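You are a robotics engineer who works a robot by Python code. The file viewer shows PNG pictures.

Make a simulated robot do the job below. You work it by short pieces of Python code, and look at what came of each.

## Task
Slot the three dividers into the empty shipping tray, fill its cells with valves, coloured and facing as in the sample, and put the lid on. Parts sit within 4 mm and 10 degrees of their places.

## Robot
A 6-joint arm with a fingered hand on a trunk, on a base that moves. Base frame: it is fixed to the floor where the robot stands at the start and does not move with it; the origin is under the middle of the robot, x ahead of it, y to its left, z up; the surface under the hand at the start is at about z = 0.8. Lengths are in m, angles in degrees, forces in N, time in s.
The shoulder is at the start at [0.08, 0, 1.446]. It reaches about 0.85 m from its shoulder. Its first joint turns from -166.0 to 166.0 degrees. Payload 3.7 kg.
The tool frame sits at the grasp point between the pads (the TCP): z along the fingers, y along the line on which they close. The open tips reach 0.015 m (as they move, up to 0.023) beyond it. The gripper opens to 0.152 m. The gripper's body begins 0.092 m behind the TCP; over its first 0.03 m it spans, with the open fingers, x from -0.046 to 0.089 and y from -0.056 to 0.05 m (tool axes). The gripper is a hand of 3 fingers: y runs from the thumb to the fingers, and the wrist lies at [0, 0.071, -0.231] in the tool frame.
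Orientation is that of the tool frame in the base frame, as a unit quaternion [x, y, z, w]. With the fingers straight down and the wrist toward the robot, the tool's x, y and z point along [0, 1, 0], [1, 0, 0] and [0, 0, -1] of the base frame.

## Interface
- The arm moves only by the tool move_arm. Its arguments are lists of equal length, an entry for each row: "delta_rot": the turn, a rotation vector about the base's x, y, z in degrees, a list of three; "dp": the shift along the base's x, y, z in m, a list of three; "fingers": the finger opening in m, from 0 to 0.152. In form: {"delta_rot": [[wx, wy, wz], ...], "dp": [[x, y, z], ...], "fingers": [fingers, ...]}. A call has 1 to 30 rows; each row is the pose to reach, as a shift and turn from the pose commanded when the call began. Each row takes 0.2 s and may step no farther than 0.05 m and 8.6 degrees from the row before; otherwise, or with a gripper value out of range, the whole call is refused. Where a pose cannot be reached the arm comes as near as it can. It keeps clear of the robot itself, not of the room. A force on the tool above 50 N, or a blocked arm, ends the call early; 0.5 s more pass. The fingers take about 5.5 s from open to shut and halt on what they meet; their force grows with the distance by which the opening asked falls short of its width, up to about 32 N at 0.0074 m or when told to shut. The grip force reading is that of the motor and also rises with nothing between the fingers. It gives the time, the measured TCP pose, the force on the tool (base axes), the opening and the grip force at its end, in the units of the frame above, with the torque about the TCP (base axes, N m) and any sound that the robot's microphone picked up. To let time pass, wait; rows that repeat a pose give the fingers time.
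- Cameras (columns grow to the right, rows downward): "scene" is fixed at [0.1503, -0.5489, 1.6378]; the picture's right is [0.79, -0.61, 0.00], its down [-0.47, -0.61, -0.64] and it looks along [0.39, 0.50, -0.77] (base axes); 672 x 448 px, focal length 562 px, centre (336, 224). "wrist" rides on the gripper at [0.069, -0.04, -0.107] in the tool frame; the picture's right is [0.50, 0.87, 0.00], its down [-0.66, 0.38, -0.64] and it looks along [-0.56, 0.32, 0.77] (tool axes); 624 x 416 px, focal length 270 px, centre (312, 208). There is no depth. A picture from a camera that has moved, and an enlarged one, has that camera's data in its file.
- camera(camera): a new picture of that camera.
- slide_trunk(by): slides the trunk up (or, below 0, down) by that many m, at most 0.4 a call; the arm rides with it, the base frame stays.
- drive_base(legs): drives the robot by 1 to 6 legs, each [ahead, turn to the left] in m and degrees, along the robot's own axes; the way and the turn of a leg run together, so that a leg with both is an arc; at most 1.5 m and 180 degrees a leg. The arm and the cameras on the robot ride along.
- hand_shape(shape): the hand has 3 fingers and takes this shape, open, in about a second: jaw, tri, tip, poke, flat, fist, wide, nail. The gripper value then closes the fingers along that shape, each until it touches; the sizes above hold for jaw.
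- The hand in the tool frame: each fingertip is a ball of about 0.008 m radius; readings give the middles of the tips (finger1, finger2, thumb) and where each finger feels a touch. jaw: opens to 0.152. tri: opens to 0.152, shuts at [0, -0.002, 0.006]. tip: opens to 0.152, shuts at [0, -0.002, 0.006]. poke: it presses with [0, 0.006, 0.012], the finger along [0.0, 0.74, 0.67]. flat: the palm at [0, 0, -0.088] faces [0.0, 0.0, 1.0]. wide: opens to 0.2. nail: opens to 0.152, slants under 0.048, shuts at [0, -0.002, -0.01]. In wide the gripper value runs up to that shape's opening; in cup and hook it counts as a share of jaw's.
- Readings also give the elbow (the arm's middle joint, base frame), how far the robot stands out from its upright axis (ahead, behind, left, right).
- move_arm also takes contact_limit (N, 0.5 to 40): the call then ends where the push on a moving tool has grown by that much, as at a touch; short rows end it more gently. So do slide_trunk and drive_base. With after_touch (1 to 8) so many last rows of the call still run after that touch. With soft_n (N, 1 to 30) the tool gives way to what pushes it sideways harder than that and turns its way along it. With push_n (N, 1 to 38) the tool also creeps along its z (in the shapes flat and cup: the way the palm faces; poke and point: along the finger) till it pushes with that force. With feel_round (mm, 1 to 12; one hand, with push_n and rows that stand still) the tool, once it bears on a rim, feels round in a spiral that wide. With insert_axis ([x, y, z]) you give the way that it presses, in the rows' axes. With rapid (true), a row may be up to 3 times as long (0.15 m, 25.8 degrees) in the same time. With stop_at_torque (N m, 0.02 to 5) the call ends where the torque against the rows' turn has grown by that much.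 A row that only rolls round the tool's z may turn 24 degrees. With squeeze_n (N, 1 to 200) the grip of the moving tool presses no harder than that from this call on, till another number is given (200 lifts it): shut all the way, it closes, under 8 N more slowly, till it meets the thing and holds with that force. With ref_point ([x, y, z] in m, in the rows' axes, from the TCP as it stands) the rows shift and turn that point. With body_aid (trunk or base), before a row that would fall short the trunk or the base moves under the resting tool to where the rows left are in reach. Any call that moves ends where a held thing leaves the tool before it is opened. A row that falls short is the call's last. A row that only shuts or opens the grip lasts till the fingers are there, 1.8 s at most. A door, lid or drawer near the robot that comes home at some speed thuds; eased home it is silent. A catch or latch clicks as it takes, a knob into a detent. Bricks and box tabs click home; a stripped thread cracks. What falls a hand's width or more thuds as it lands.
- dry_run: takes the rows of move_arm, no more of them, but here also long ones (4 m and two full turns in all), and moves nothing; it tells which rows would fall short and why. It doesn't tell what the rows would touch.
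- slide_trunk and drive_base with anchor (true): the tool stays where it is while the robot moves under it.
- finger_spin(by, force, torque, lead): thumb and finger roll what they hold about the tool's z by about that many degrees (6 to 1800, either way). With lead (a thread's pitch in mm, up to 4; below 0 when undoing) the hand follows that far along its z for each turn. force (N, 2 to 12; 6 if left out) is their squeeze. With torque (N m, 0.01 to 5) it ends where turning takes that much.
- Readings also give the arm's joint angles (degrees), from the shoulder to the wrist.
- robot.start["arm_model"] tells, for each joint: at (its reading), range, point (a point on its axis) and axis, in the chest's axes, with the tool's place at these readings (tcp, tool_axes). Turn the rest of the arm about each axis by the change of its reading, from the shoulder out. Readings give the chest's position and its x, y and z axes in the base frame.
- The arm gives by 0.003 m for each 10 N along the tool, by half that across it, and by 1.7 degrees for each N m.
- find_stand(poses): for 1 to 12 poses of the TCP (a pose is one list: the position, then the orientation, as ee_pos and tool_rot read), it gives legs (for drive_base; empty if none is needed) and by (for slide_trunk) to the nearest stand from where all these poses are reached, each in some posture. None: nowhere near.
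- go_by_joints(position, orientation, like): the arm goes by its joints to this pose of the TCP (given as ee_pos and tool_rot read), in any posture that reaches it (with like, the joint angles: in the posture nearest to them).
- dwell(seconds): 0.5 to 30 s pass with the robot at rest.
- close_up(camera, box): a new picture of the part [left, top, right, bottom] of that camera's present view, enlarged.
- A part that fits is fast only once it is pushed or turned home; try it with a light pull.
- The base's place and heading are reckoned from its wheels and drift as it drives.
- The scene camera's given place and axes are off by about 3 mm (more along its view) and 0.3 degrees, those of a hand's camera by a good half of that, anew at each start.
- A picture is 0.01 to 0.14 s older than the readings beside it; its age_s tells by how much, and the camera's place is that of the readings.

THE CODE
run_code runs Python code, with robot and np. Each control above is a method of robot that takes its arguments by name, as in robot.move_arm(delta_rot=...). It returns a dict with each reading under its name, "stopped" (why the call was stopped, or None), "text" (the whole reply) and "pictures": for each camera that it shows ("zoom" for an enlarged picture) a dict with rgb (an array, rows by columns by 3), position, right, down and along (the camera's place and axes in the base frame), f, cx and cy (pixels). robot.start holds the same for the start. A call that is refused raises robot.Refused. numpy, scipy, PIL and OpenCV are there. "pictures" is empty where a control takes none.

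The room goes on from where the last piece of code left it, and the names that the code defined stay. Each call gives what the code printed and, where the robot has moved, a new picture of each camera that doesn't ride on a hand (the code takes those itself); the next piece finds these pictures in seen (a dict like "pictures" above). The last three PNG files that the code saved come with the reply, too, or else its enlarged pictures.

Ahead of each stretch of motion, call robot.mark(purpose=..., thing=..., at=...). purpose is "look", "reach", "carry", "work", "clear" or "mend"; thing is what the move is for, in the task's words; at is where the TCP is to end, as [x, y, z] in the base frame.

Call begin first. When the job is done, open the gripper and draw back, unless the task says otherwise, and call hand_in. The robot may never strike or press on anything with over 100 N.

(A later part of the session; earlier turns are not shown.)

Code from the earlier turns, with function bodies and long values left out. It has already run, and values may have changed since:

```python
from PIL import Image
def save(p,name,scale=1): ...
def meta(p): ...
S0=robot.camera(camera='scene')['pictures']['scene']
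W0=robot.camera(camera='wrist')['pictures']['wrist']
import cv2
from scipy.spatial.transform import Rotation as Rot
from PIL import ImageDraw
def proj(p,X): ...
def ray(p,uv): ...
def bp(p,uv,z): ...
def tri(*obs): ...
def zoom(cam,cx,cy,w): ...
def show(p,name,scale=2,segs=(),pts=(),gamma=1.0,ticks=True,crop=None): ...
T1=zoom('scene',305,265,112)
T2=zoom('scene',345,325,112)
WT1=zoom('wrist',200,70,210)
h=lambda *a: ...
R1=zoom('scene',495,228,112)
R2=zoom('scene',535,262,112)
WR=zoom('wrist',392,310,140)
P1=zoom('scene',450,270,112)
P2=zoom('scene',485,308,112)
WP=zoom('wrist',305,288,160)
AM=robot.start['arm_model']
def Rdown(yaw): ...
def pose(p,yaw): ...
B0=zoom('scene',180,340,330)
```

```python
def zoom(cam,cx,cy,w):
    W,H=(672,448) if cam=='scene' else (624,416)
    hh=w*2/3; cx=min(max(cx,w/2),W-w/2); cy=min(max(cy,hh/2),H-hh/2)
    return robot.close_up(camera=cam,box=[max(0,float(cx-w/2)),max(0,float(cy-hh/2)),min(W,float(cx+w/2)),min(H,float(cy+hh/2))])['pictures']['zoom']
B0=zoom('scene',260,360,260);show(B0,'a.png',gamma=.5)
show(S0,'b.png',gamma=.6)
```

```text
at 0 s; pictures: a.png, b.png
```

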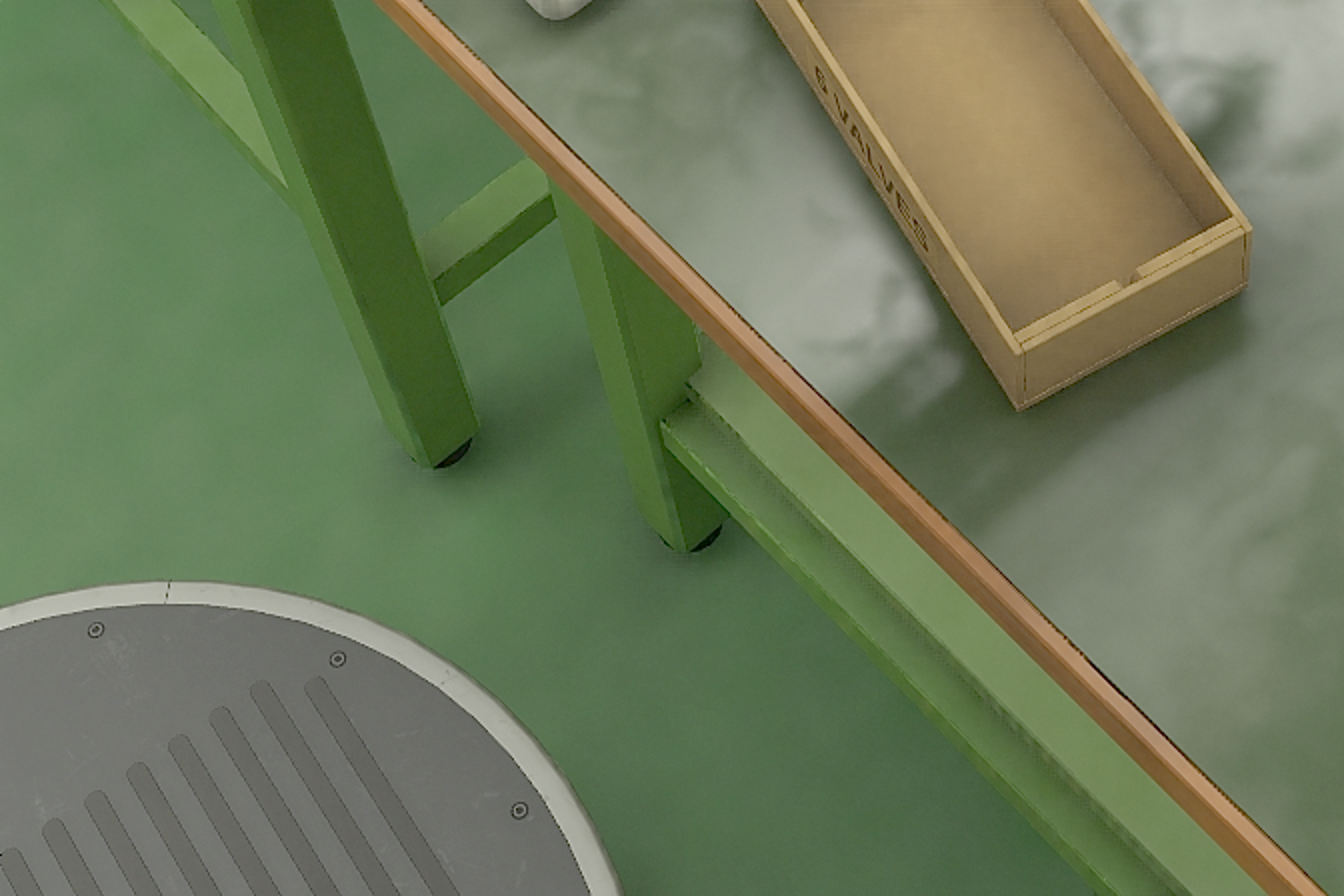

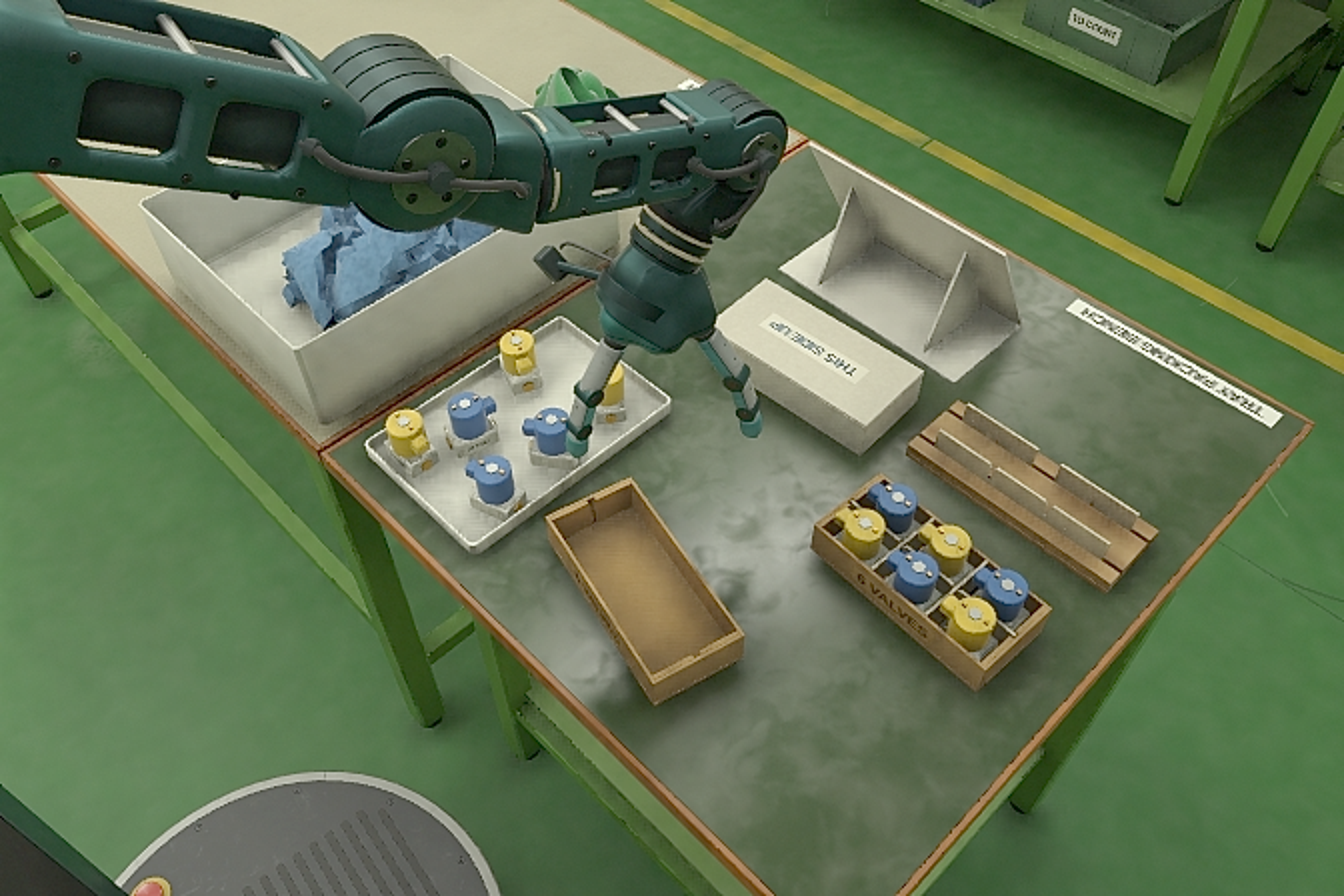

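```python
rim=[h(119,880),h(160,837),h(230,792),h(325,771),h(410,787),h(470,840),h(497,890)]
for z in (0.2,0.25,0.28,0.3,0.33):
    print(z,[round(float(np.hypot(*bp(S0,u,z)[:2])),3) for u in rim], [round(float(np.degrees(np.arctan2(*bp(S0,u,z)[1::-1])))) for u in rim])
print('leg',bp(B0,h(686,553),0.015),bp(B0,h(637,512),0.015),'leg2',bp(B0,h(433,470),0.015))
for z in (0.15,0.2,0.22):print('rail',bp(B0,h(662,424),z),bp(B0,h(1115,895),z))
JP=np.array(AM['point']);JA=np.array(AM['axis']);Q0=np.array(AM['at']);JR=np.array(AM['range'])
IDX=[0,1,3,4,5,6]
TCP0=np.array(AM['tcp']);RT0=np.array(AM['tool_axes']).T
def rod(a,t):
    a=a/np.linalg.norm(a);K=np.array([[0,-a[2],a[1]],[a[2],0,-a[0]],[-a[1],a[0],0]]);return np.eye(3)+np.sin(t)*K+(1-np.cos(t))*K@K
def fk(q6,full=False):
    R=np.eye(3);t=np.zeros(3);P=[];A=[]
    for k,i in enumerate(IDX):
        P.append(R@JP[i]+t);A.append(R@JA[i])
        Ri=rod(JA[i],np.radians(q6[k]-Q0[i]));t=t+R@(JP[i]-Ri@JP[i]);R=R@Ri
    p=R@TCP0+t
    if full:return p,R@RT0,np.array(P),np.array(A)
    return p,R@RT0
p,R,P,A=fk(np.zeros(6),True);print(p,R,P,A,sep='\n')
```

```text
0.2 [0.279, 0.283, 0.286, 0.283, 0.281, 0.271, 0.267] [113, 99, 80, 55, 30, 7, -9]
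0.25 [0.25, 0.254, 0.258, 0.261, 0.267, 0.265, 0.266] [113, 99, 78, 51, 26, 3, -13]
0.28 [0.233, 0.236, 0.241, 0.248, 0.259, 0.262, 0.266] [114, 99, 77, 49, 23, 0, -16]
0.3 [0.221, 0.224, 0.231, 0.24, 0.254, 0.261, 0.267] [114, 98, 76, 47, 22, -2, -17]
0.33 [0.203, 0.206, 0.214, 0.228, 0.247, 0.259, 0.268] [115, 98, 74, 45, 19, -5, -19]
leg [0.4143 0.16   0.015 ] [0.4052 0.1995 0.015 ] leg2 [0.3225 0.2972 0.015 ]
rail [0.423  0.1731 0.15  ] [ 0.4643 -0.1824  0.15  ]
rail [0.4139 0.1488 0.2   ] [ 0.4537 -0.1947  0.2   ]
rail [0.4102 0.1391 0.22  ] [ 0.4495 -0.1997  0.22  ]
[ 0.1741 -0.     -0.8251]
[[-0.      0.7659  0.6429]
 [ 1.      0.0001 -0.    ]
 [-0.0001  0.6429 -0.7659]]
[[ 0.0799  0.      0.0983]
 [ 0.0799  0.      0.0001]
 [ 0.115   0.     -0.3413]
 [ 0.0799 -0.     -0.425 ]
 [ 0.08   -0.     -0.603 ]
 [ 0.08   -0.     -0.673 ]]
[[ 0.      0.     -1.    ]
 [ 0.     -1.      0.    ]
 [ 0.     -1.      0.    ]
 [ 0.     -0.     -1.    ]
 [ 0.     -1.      0.    ]
 [ 0.0002  0.     -1.    ]]
at 0 s; pictures: none, as the robot has not moved
```

```python
V1=zoom('scene',228,228,112);V2=zoom('scene',280,198,112)
LD=zoom('scene',408,183,140)
show(V1,'a.png');show(V2,'b.png');show(LD,'c.png')
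```

```text
at 0 s; pictures: a.png, b.png, c.png
```

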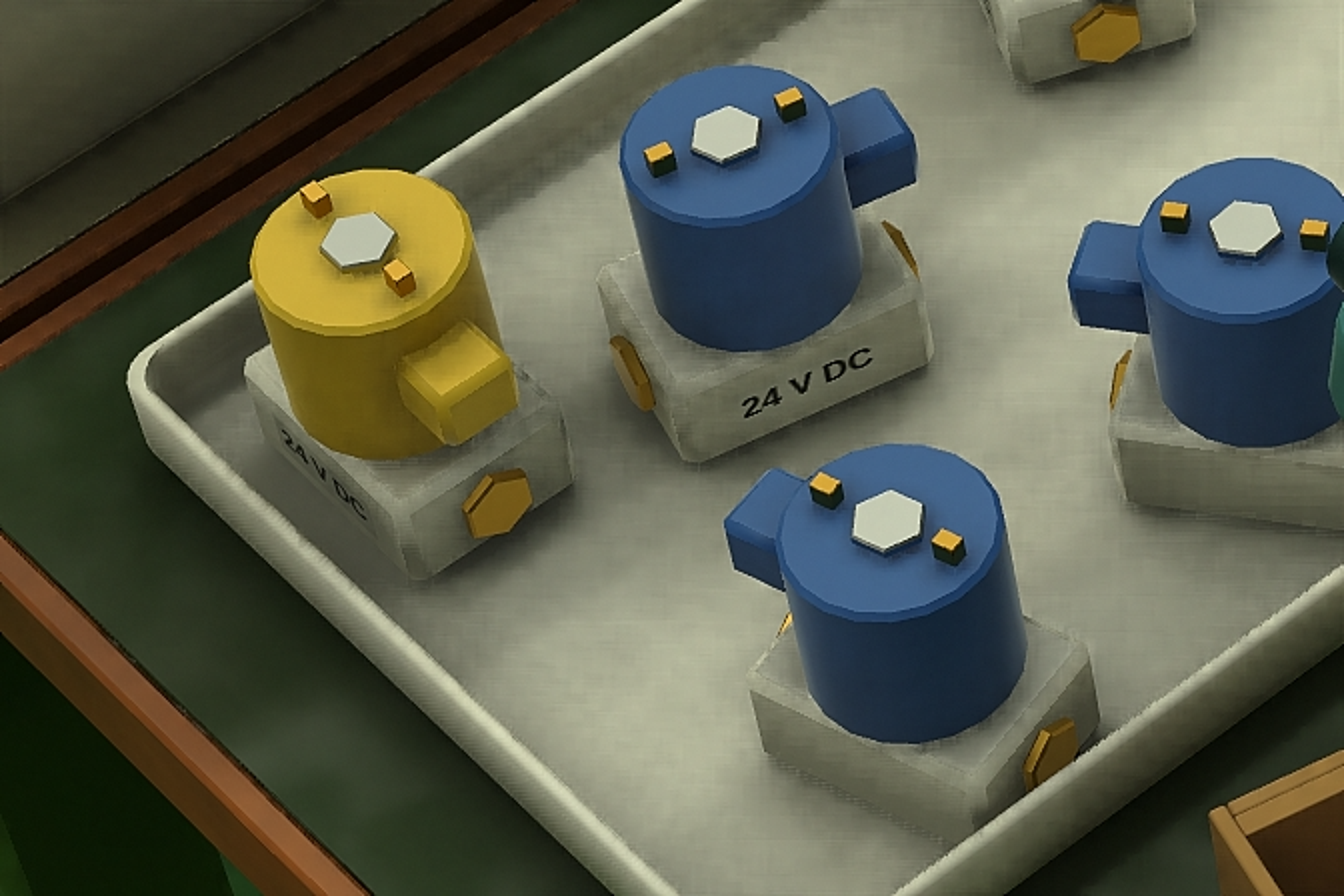

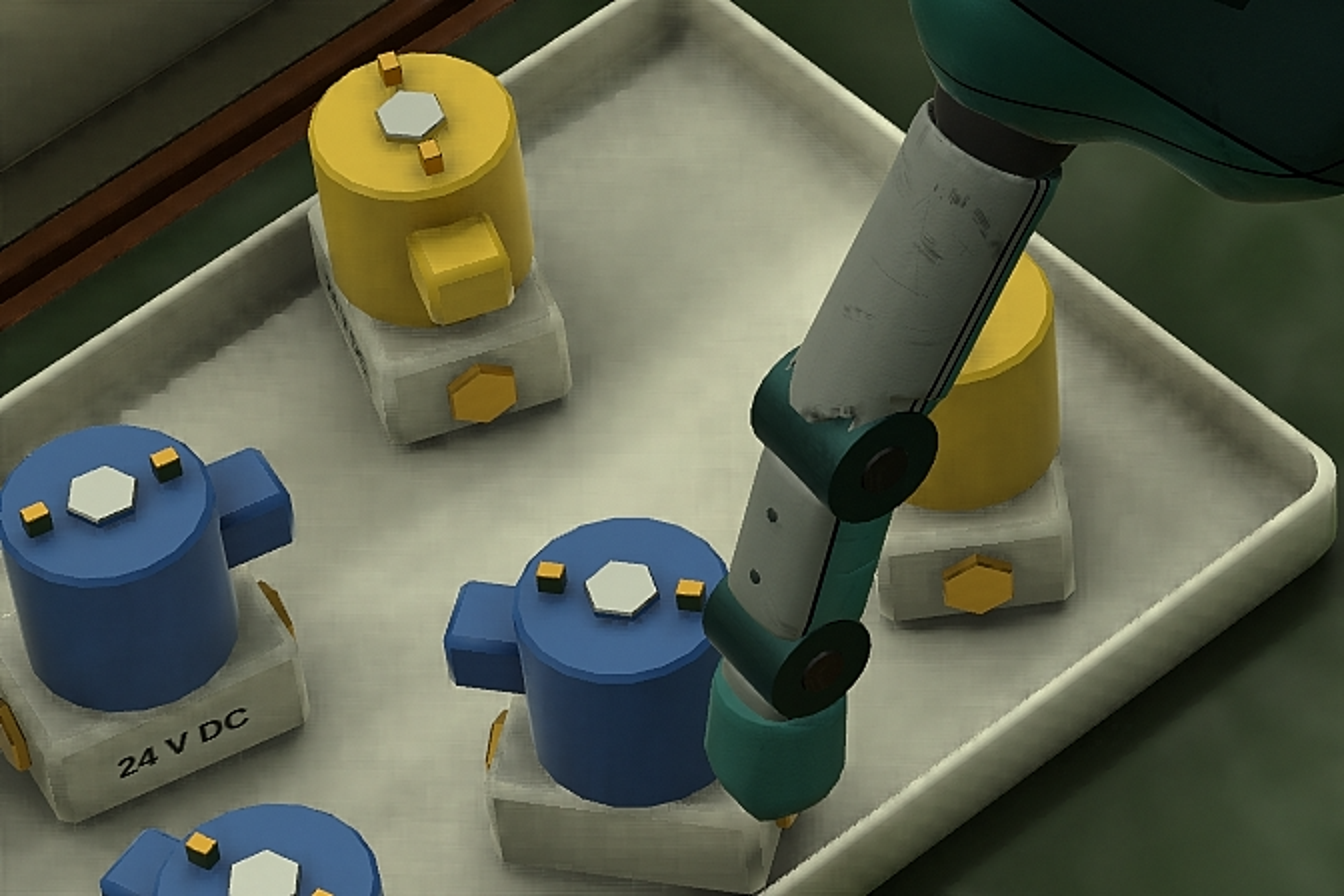

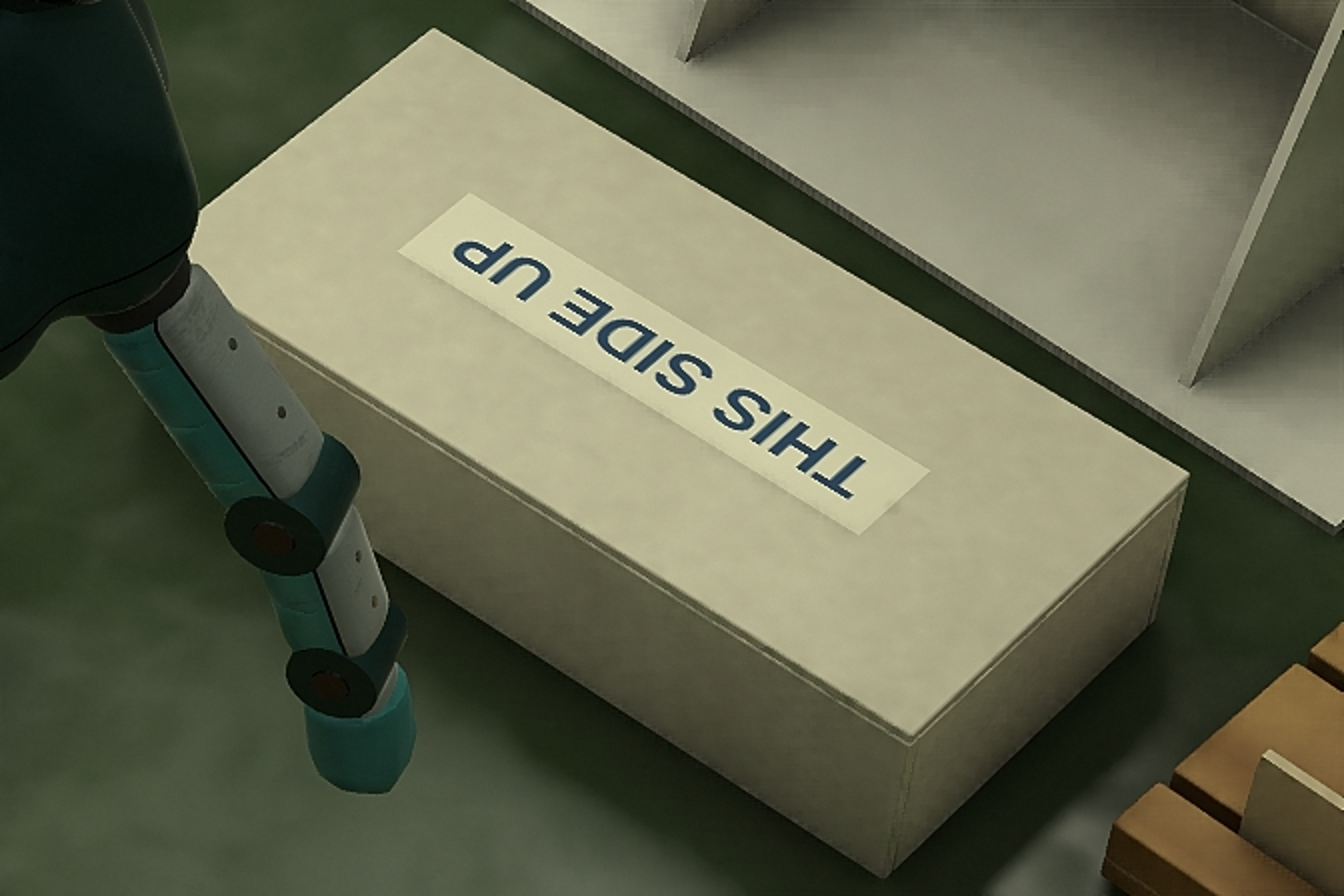

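```python
print('hex',tri((P1,h(785,608)),(WP,h(420,644))),tri((P2,h(705,433)),(WP,h(295,791))))
print('sample corners',tri((P1,h(158,349)),(WP,h(546,175))),tri((P1,h(555,45)),(WP,h(1050,334))),tri((P2,h(768,777)),(WP,h(141,737))))
print('sample bottom',tri((P1,h(134,499)),(WP,h(553,-12))))
zt=0.857
for n,p,hx,a,b in [('Y1',V1,(358,238),(398,270),(314,193)),('B1',V1,(726,133),(790,98),(659,152)),('B2',V1,(888,519),(825,484),(948,541)),('B3',V2,(621,587),(550,570),(691,589)),('Y2',V2,(410,113),(430,150),(389,61))]:
    c=bp(p,h(*hx),zt);d=bp(p,h(*a),zt)-bp(p,h(*b),zt);print(n,c,np.degrees(np.arctan2(d[1],d[0])),np.linalg.norm(d))
print('coil dia',np.linalg.norm(bp(V1,h(779,545),zt)-bp(V1,h(1003,520),zt)))
print('body',np.linalg.norm(bp(V1,h(690,467),.803)-bp(V1,h(938,362),.803)),np.linalg.norm(bp(V2,h(394,448),.803)-bp(V2,h(575,397),.803)))
print('Y3 body',bp(V2,h(883,623),.803),bp(V2,h(1077,599),.803))
print('lid',tri((LD,h(913,738)),(W0,h(803,536))),tri((LD,h(886,880)),(W0,h(786,480))),bp(LD,h(886,880),.8),bp(LD,h(1155,622),.8))
for z in (0.84,0.845,0.85):print(z,[bp(LD,h(*u),z) for u in [(913,738),(1190,474),(435,27)]])
WR_T=None
p,R,P,A=fk(np.zeros(6),True)
WR_T=R.T@(P[4]-p);RZ=R.copy();print(WR_T)
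def ik(p,R,base):
    # base: x,y,heading,chest z
    Rb=rod(np.array([0,0,1.]),np.radians(base[2]));pc=Rb.T@(np.asarray(p)-np.array([base[0],base[1],base[3]]));Rc=Rb.T@R
    w=pc+Rc@WR_T-np.array([0.08,0,0])
    q1=-np.arctan2(w[1],w[0]);r=np.hypot(w[0],w[1]);d=np.hypot(r,w[2])
    l1=np.hypot(0.035,0.3414);a1=np.arctan2(0.035,0.3414);l2=np.hypot(0.035,0.2617);a2=np.arctan2(-0.035,0.2617)
    c=(d*d-l1*l1-l2*l2)/(2*l1*l2)
    if abs(c)>1:return []
    e=np.arccos(c);q4=e+a1-a2
    q2=np.arctan2(r,-w[2])-np.arctan2(l2*np.sin(e),l1+l2*np.cos(e))-a1
    R3=rod(np.array([0,0,-1.]),q1)@rod(np.array([0,-1.,0]),q2+q4)
    M=R3.T@Rc@RZ.T
    b=np.arccos(np.clip(M[2,2],-1,1));out=[]
    for s in (1,-1):
        al=np.arctan2(s*M[1,2],s*M[0,2]);ga=np.arctan2(s*M[2,1],-s*M[2,0])
        out.append(np.degrees([q1,q2,q4,-al,-s*b,-ga]))
    return out
LIM=JR[IDX]
def margin(q): return float(min((q-LIM[:,0]).min(),(LIM[:,1]-q).min()))
print(ik([0.5383,-0.0271,0.9233],Rdown(0).as_matrix(),[0,0,0,1.4461]))
def ymap(p,base):
    s=['','']
    for yaw in range(-180,180,5):
        sol=ik(p,Rdown(yaw).as_matrix(),base)
        for k in (0,1):
            s[k]+=' ' if not sol else ('#' if margin(sol[k])>3 and sol[k][2]>24 else '.')
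    return s
PTS={'S2':[0.823,-0.30,0.835],'S1':[0.81,-0.195,0.835],'L':[0.772,-0.25,0.835],'lid':[0.70,-0.03,0.835],'tray':[0.449,-0.118,0.84],'trayH':[0.449,-0.118,0.92],'Y1':[0.35,0.15,0.85],'Y2':[0.47,0.15,0.85]}
for base in ([0.15,-0.15,0,1.30],[0.15,-0.15,0,1.2],[0.12,0,-20,1.15]):
    print(base);print('      '+''.join('%-6d'%y for y in range(-180,180,30)))
    for n,p in PTS.items():
        s=ymap(p,base);print('%-6s'%n+s[0]+'|');print('      '+s[1]+'|')
```

```text
hex (array([ 0.6262, -0.2644,  0.8576]), [1.3, 1.3]) (array([ 0.6297, -0.3238,  0.8575]), [1.5, 1.5])
sample corners (array([ 0.5984, -0.1697,  0.8384]), [1.0, 1.0]) (array([ 0.6834, -0.1647,  0.8383]), [1.5, 1.5]) (array([ 0.6095, -0.3592,  0.8376]), [1.3, 1.3])
sample bottom (array([ 0.5979, -0.1703,  0.8012]), [0.9, 0.9])
Y1 [0.368  0.1382 0.857 ] -83.29992675994573 0.021862547831993037
B1 [0.4238 0.1225 0.857 ] -6.986960186801294 0.022128137221314965
B2 [0.4032 0.0416 0.857 ] 113.18800747979452 0.022149541416648696
B3 [0.4769 0.0571 0.857 ] 132.38023405681454 0.022267231079340134
Y2 [0.5067 0.1636 0.857 ] -105.06501764589926 0.022197402308901954
coil dia 0.032974678112642035
body 0.043279949626608596 0.03158169535714308
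Y3 body [0.5291 0.0664 0.803 ] [0.5573 0.0513 0.803 ]
lid (array([ 0.7073, -0.1203,  0.8446]), [1.6, 1.6]) (array([ 0.7077, -0.1206,  0.8015]), [1.2, 1.2]) [ 0.7101 -0.1192  0.8   ] [ 0.8029 -0.103   0.8   ]
0.84 [array([ 0.7124, -0.117 ,  0.84  ]), array([ 0.8064, -0.1   ,  0.84  ]), array([0.7727, 0.0961, 0.84  ])]
0.845 [array([ 0.7089, -0.1197,  0.845 ]), array([ 0.8023, -0.1028,  0.845 ]), array([0.7688, 0.0921, 0.845 ])]
0.85 [array([ 0.7054, -0.1224,  0.85  ]), array([ 0.7982, -0.1057,  0.85  ]), array([0.7649, 0.088 , 0.85  ])]
[-0.      0.0707 -0.2306]
[array([   2.9352,   50.9366,   23.4274,   -2.0661, -114.3217,   -3.0998]), array([  2.9352,  50.9366,  23.4274, 177.9339, 114.3217, 176.9002])]
[0.15, -0.15, 0, 1.3]
      -180  -150  -120  -90   -60   -30   0     30    60    90    120   150   
S2    #####.                                                       .######...#|
      ......                                                       ...........|
S1    .############                                             ############..|
      .............                                             ..............|
L     #################                                   #################...|
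      .................                                   ....................|
lid   #....####################.............................##################|
      ........................................................................|
tray  ....############.............................................###########|
      ........................................................................|
trayH ........................................................................|
      ........................................................................|
Y1    ############....#############...........................................|
      ........................................................................|
Y2    #########....##############........................................#####|
      ........................................................................|
[0.15, -0.15, 0, 1.2]
      -180  -150  -120  -90   -60   -30   0     30    60    90    120   150   
S2    ###########.                                            ############....|
      ............                                            ................|
S1    ..################.                                  ################...|
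      ...................                                  ...................|
L     .##################....                       ...###################....|
      .......................                       ..........................|
lid   #.....#############.........................................############|
      ........................................................................|
tray  ........................................................................|
      ........................................................................|
trayH ........................................................................|
      ........................................................................|
Y1    ..........#......#......................................................|
      ........................................................................|
Y2    ..######......#####.....................................................|
      ........................................................................|
[0.12, 0, -20, 1.15]
      -180  -150  -120  -90   -60   -30   0     30    60    90    120   150   
S2                                                                            |
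                                                                              |
S1    ########.                                                 .########....#|
      .........                                                 ..............|
L     ##########.                                           ############....##|
      ...........                                           ..................|
lid   ...###########.............................................###########..|
      ........................................................................|
tray  ........................................................................|
      ........................................................................|
trayH ........................................................................|
      ........................................................................|
Y1    ........................................................................|
      ........................................................................|
Y2    ........................................................................|
      ........................................................................|
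at 0 s; pictures: none, as the robot has not moved
```

```python
tc=np.array([0.449,-0.1185]);ta=np.radians(83);tu=np.array([np.cos(ta),np.sin(ta)]);tv=np.array([np.sin(ta),-np.cos(ta)])
PTS={'Y1':[0.368,0.138],'Y2':[0.507,0.164],'Y3':[0.552,0.078],'B1':[0.424,0.1225],'B2':[0.403,0.042],'B3':[0.477,0.057]}
for i in (1,0,-1):
    for j in (-1,1): PTS['c%d%d'%(i,j)]=list(tc+tu*0.0595*i+tv*0.021*j)
def both(p,base,zs):
    ss=[ymap(list(p)+[z],base)[0] for z in zs]
    return ''.join('#' if all(s[k]=='#' for s in ss) else ('o' if ss[0][k]=='#' else ss[0][k]) for k in range(72))
for b in ([0.135,-0.13,-10],[0.14,-0.16,-20]):
    base=b+[1.47]
    print(base);print('      '+''.join('%-6d'%y for y in range(-180,180,30)))
    for n,p in PTS.items(): print('%-6s'%n+both(p,base,(0.845,0.905))+'|')
    for cz in (1.38,1.33,1.27,1.22):
        print(cz)
        for n,p in {'S2':[0.823,-0.30],'S1':[0.81,-0.195],'L':[0.772,-0.25],'lid':[0.739,-0.014]}.items(): print('%-6s'%n+both(p,b+[cz],(0.83,0.88))+'|')
print('bin',[ (z,bp(S0,h(298,350),z)) for z in (0.9,0.92,0.94)],bp(S0,h(319,424),0.8))
show(W0,'a.png',gamma=.5,segs=[([0.15,-0.549,0],[0.15,-0.549,1.0])])
```

```text
[0.135, -0.13, -10, 1.47]
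      -180  -150  -120  -90   -60   -30   0     30    60    90    120   150   
Y1    ###########o..####################ooooo...................oooooo########|
Y2    ########o..######################                         .#############|
Y3    ######..o######################ooo.                .ooo#################|
B1    #########o..####################oooooo.................ooooooo##########|
B2    ########...##################ooooo.......................ooooo##########|
B3    ######o..####################oooooo..................oooooo#############|
c1-1  ###o..##################oooo.........................oooo###############|
c11   ###..###################oooo.......................ooooo################|
c0-1  #..##################oooo..........................oooo#################|
c01   ...##################ooooo.......................ooooo##################|
c-1-1 ##################oooo.........................ooooo##################..|
c-11  ##################ooooo........................oooo##################o..|
1.38
S2                                                                            |
S1                                                                            |
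L     ######                                                        .######...|
lid   ##...###########                                              .#########|
1.33
S2                                                                            |
S1    .#####.                                                         .#####..|
L     ###########.                                             ############...|
lid   #o...################                                     ##############|
1.27
S2    ###.                                                           .####...#|
S1    .###########                                               ###########..|
L     ###############.                                     ###############o...|
lid   #....####################                            .##################|
1.22
S2    #######.                                                    ########...o|
S1    .o############.                                         .############o..|
L     o#################.                               .#################....|
lid   #....o###############oooo....                     ....ooo###############|
[0.14, -0.16, -20, 1.47]
      -180  -150  -120  -90   -60   -30   0     30    60    90    120   150   
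Y1    ############...####################ooooooooo...........ooooooooo########|
Y2    #########...################                                     #######|
Y3    #######..o####################.                          .##############|
B1    ##########...#####################ooooooooooooooooooooooooooo###########|
B2    #########...###################ooooo......................oooo##########|
B3    ########..o####################ooooooooo...........oooooooo#############|
c1-1  #####...##################ooooo........................oooo#############|
c11   ####...###################ooooo......................oooo###############|
c0-1  ###..##################ooooo.........................oooo###############|
c01   ##...##################ooooo.......................ooooo################|
c-1-1 ..##################oooo..........................oooo##################|
c-11  ..##################ooooo........................oooo##################o|
1.38
S2                                                                            |
S1                                                                            |
L     .#######.                                                    .########..|
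lid   ###...#########.                                                 #######|
1.33
S2                                                                            |
S1    ..######.                                                       .######.|
L     .############.                                           ############o..|
lid   ##o...##############                                        .###########|
1.27
S2    #######                                                      .#######...|
S1    ..###########.                                             .##########o.|
L     .#################                                  .################...|
lid   ##....##################                                ################|
1.22
S2    ##########                                                .#########o...|
S1    ..o#############                                        .#############..|
L     .o##################.                             o##################...|
lid   ##....o################oooo                          .ooo###############|
bin [(0.9, array([0.3214, 0.2359, 0.9   ])), (0.92, array([0.3167, 0.2146, 0.92  ])), (0.94, array([0.3121, 0.1934, 0.94  ]))] [0.3159 0.2358 0.8   ]
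at 0 s; pictures: a.png
```

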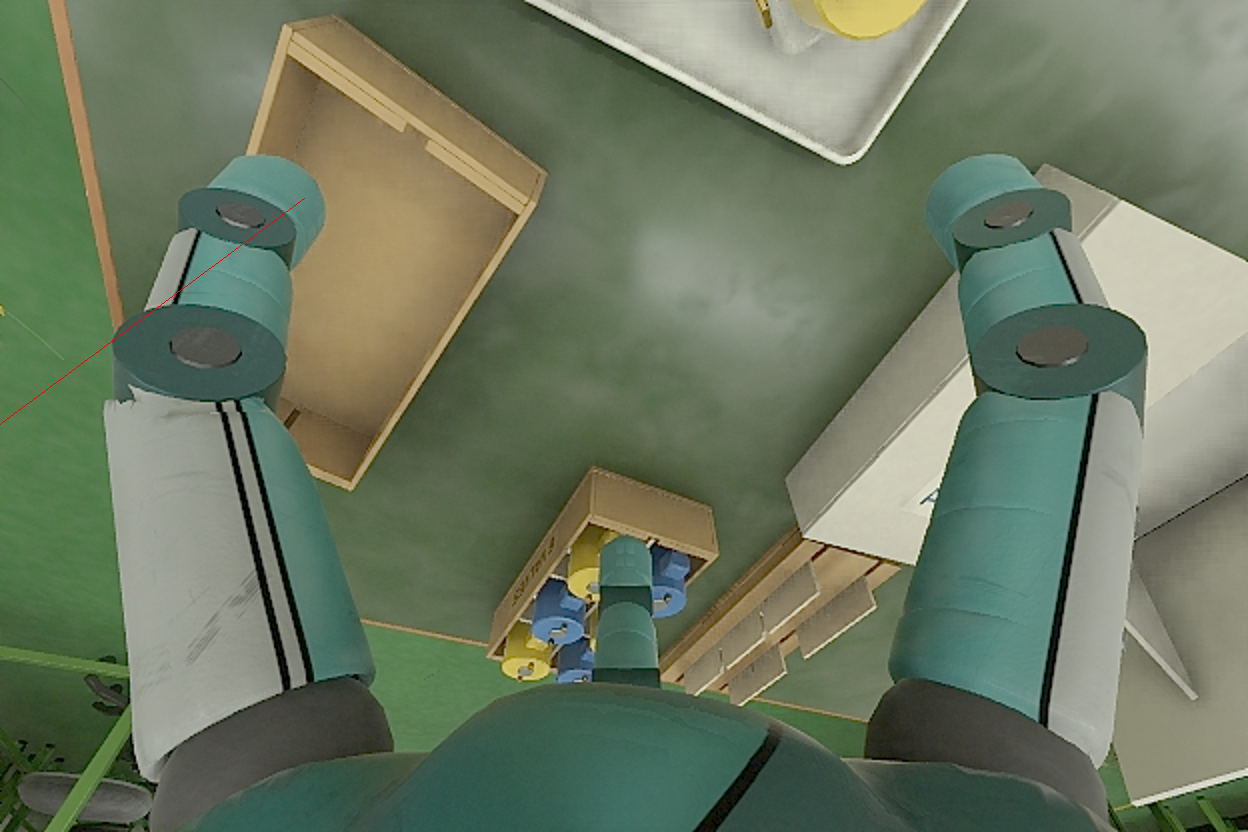

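```python
import time
def mosaic(cam,n,region=None):
    W,H=(672,448) if cam=='scene' else (624,416)
    b=robot.camera(camera=cam)['pictures'][cam]
    out=cv2.resize(np.asarray(b['rgb']).astype(np.uint8),(W*n,H*n),interpolation=cv2.INTER_CUBIC)
    m=dict(b);m.update(f=b['f']*n,cx=b['cx']*n,cy=b['cy']*n)
    for i in range(n):
        for j in range(n):
            box=[W*i/n,H*j/n,W*(i+1)/n,H*(j+1)/n]
            if region is not None and (box[2]<=region[0] or box[0]>=region[2] or box[3]<=region[1] or box[1]>=region[3]):continue
            z=robot.close_up(camera=cam,box=box)['pictures']['zoom']
            assert abs(z['cx']+W*i-m['cx'])<0.3 and abs(z['cy']+H*j-m['cy'])<0.3,(meta(z),i,j)
            out[H*j:H*(j+1),W*i:W*(i+1)]=z['rgb'];m['f']=z['f']
    m['rgb']=out;return m
t=time.time();MS0=mosaic('scene',4,(170,120,670,440));print(time.time()-t)
MW0=mosaic('wrist',4);print(time.time()-t,MW0['f'],MS0['f'])
MW0['tcp']=np.array(robot.start['ee_pos']);MW0['quat']=np.array(robot.start['tool_rot'])
def sheet(items,name,half=28,sc=5,cols=4,gamma=.75):
    # items: (label,pic,uv). Crops centred on uv, with a cross there
    S=2*half*sc;rows=(len(items)+cols-1)//cols
    im=Image.new('RGB',(cols*S,rows*S));d=ImageDraw.Draw(im)
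    for k,(lab,p,uv) in enumerate(items):
        M=np.array([[1/sc,0,uv[0]-half+0.5/sc-0.5],[0,1/sc,uv[1]-half+0.5/sc-0.5]])
        a=cv2.warpAffine(np.asarray(p['rgb']).astype(np.uint8),M,(S,S),flags=cv2.INTER_CUBIC|cv2.WARP_INVERSE_MAP)
        a=(255*(a/255.)**gamma).astype(np.uint8)
        x,y=(k%cols)*S,(k//cols)*S;im.paste(Image.fromarray(a),(x,y))
        c=(x+S//2,y+S//2)
        for s in (-1,1):
            d.line([c[0]+4*s,c[1],c[0]+14*s,c[1]],fill=(255,0,255));d.line([c[0],c[1]+4*s,c[0],c[1]+14*s],fill=(255,0,255))
        d.rectangle([x,y,x+S,y+S],outline=(0,0,0));d.text((x+4,y+4),'%d %s'%(k,lab),fill=(255,255,255))
    im.save(name)
    def back(k,X,Y):
        return np.array(items[k][2])+(np.array([X-(k%cols)*S,Y-(k//cols)*S])-S/2)/sc
    return back
show(MW0,'a.png',scale=1,crop=(1248,200,2496,1200),gamma=.8)
```

```text
5.970815658569336
15.91274642944336 1078.7 2246.8
at 0 s; pictures: a.png
```

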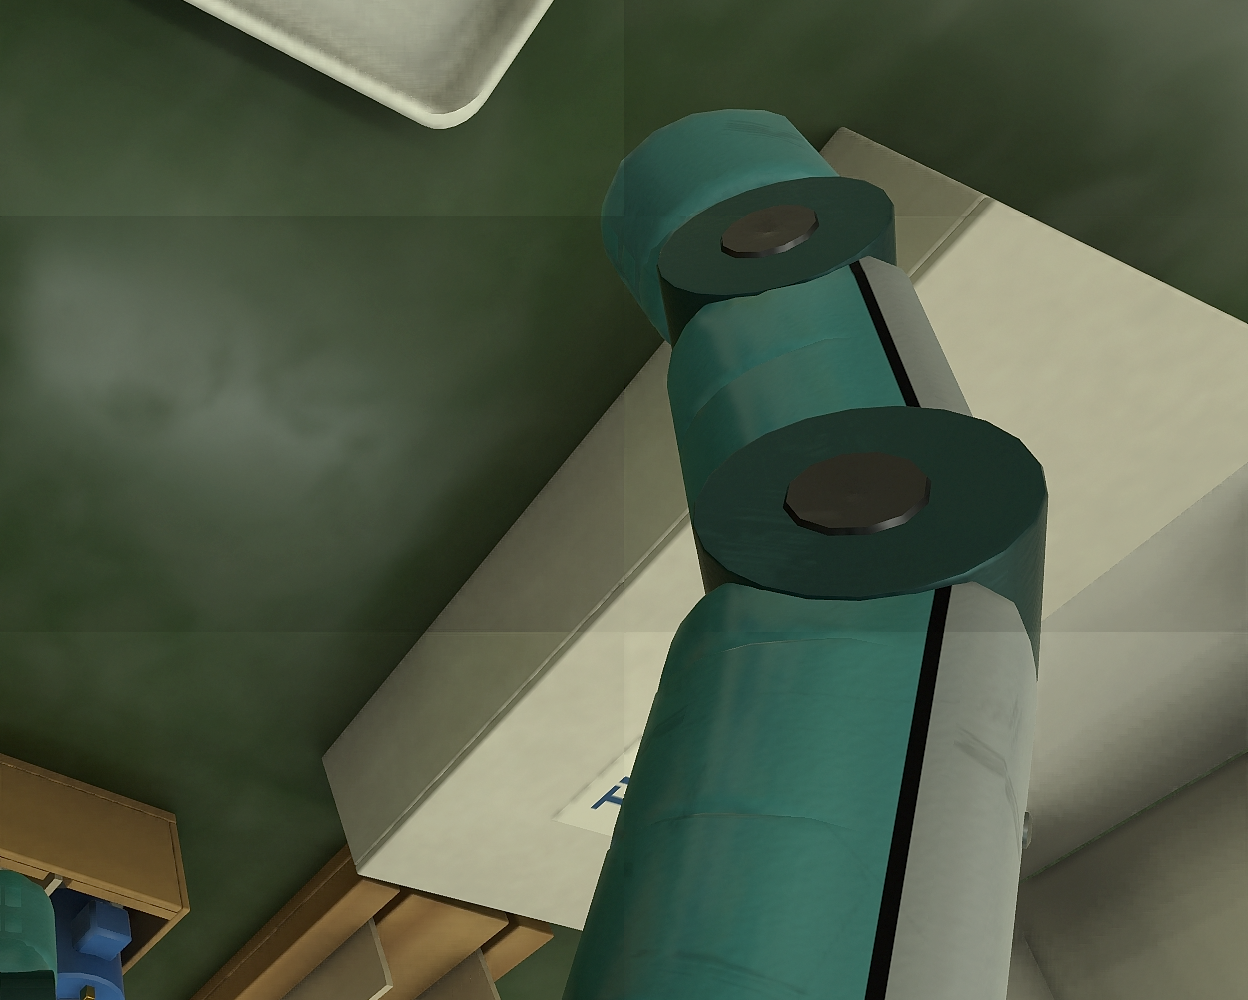

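```python
robot.mark(purpose='reach',thing='long divider',at=[0.67,-0.2,0.923])
r=robot.drive_base(legs=[[0,-55],[0.10,0],[0.095,50]])
print(r['text'])
```

```text
time_s: 6.0
ee_pos: [0.6632, -0.2093, 0.922]
tool_rot: [0.742, 0.671, 0.001, 0.001]
wrist_force: [-0.1, 0.3, -0.2]
torque: [-0.01, 0.01, 0.02]
grip_width: 0.1522
gripper_force: 0.0
shape: jaw
fingertips: [[0.0733, 0.042, 0.006], [-0.0736, 0.0412, 0.0073], [-0.0002, -0.0842, 0.0064]]
joint angles: [2.9, 50.2, 0.0, 24.9, -2.1, -115.0, -3.1]
elbow: [0.4913, -0.183, 1.2527]
trunk travel left (down, up): [-0.806, 0.034]
robot x, y, heading: [0.1349, -0.1256, -5.8]
stands out: [0.66, 0.268, 0.304, 0.304]
chest position: [0.1307, -0.1285, 1.4446]
chest axes: [[0.9949, -0.1007, 0.0003], [0.1007, 0.9949, 0.0005], [-0.0003, -0.0004, 1.0]]
at 6 s; pictures: scene
```

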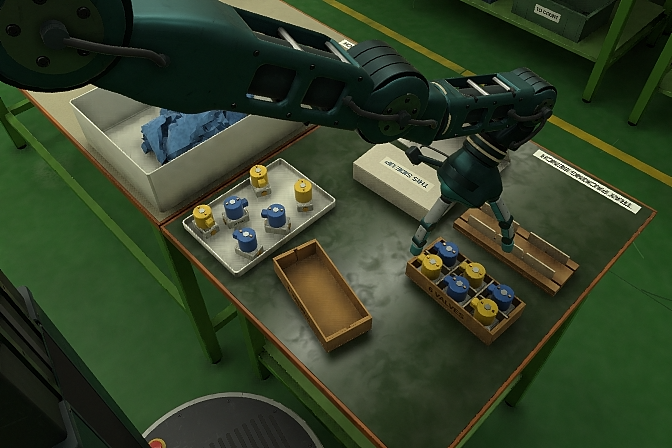

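```python
LAST=r
def wshot(n=4,region=None):
    m=mosaic('wrist',n,region);m['tcp']=np.array(LAST['ee_pos']);m['quat']=np.array(LAST['tool_rot']);return m
MS1=mosaic('scene',4,(170,120,670,440));print(meta(MS1))
MW1=wshot();print(meta(MW1))
V3=zoom('scene',280,198,112)
show(MW1,'a.png',scale=0.6,gamma=.8);show(V3,'b.png')
```

```text
{'position': array([ 0.1503, -0.5489,  1.6378]), 'right': array([ 0.7922, -0.6102,  0.    ]), 'down': array([-0.4704, -0.6108, -0.6369]), 'along': array([ 0.3886,  0.5046, -0.771 ]), 'f': 2246.8, 'cx': 1344.0, 'cy': 896.0, 'age_s': 0.092}
{'position': array([ 0.6302, -0.1389,  1.03  ]), 'right': array([ 0.9115,  0.4114, -0.0014]), 'down': array([ 0.3154, -0.6967,  0.6444]), 'along': array([ 0.2642, -0.5878, -0.7647]), 'f': 1078.7, 'cx': 1248.0, 'cy': 832.0, 'age_s': 0.109, 'tcp': array([ 0.6632, -0.2093,  0.922 ]), 'quat': array([0.742, 0.671, 0.001, 0.001])}
at 6 s; pictures: a.png, b.png
```

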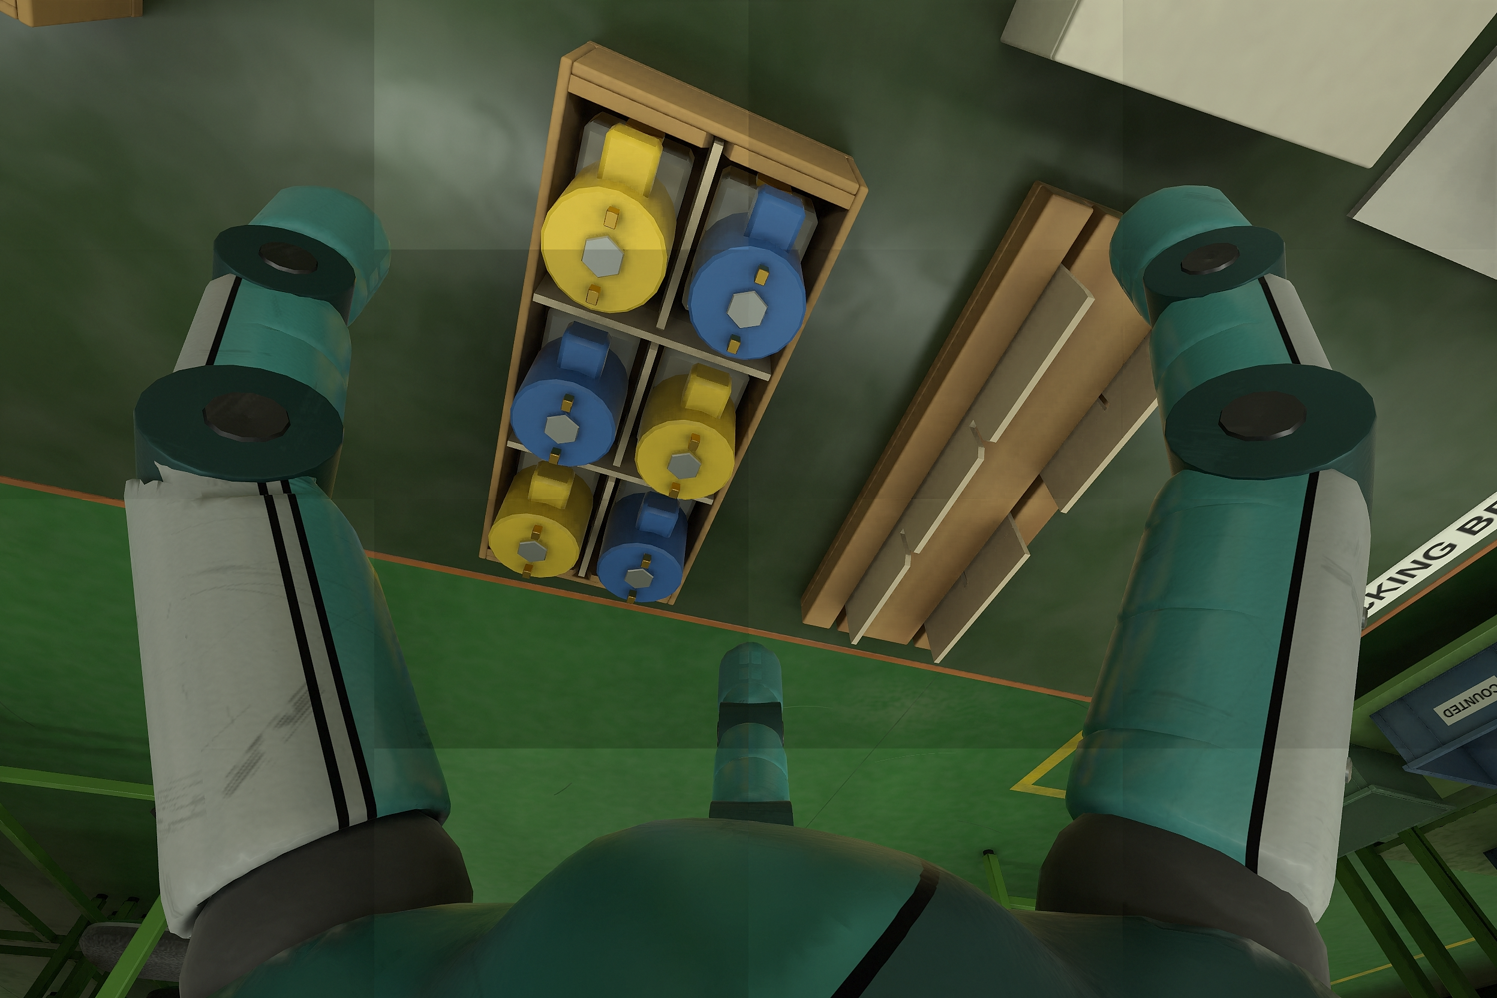

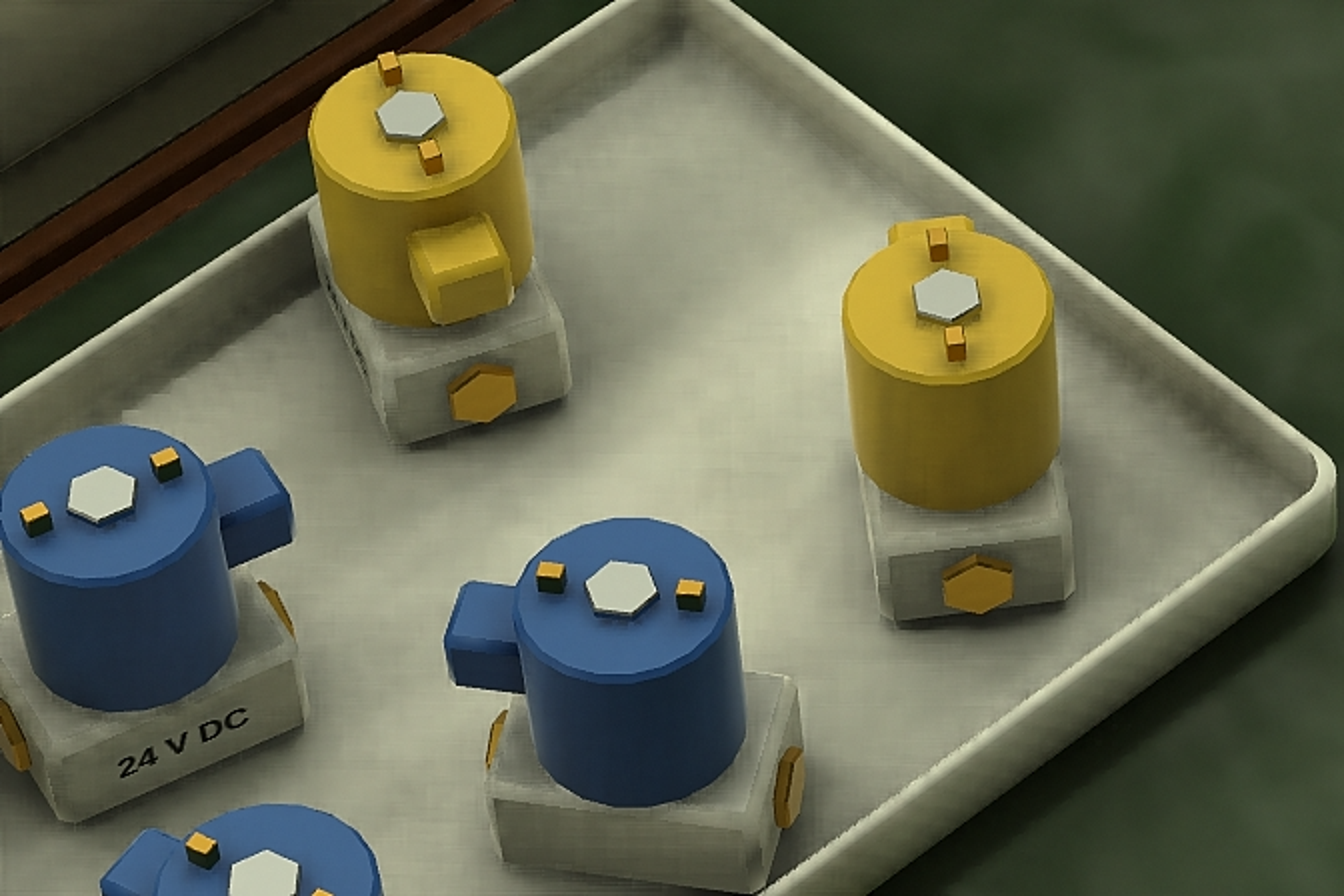

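```python
show(MW1,'a.png',scale=1,crop=(700,0,1900,1150),gamma=.8)
show(MW1,'b.png',scale=1,crop=(1500,0,2496,500),gamma=.8)
show(MW0,'c.png',scale=2,crop=(500,700,900,1050),gamma=.8)
```

```text
at 6 s; pictures: a.png, b.png, c.png
```

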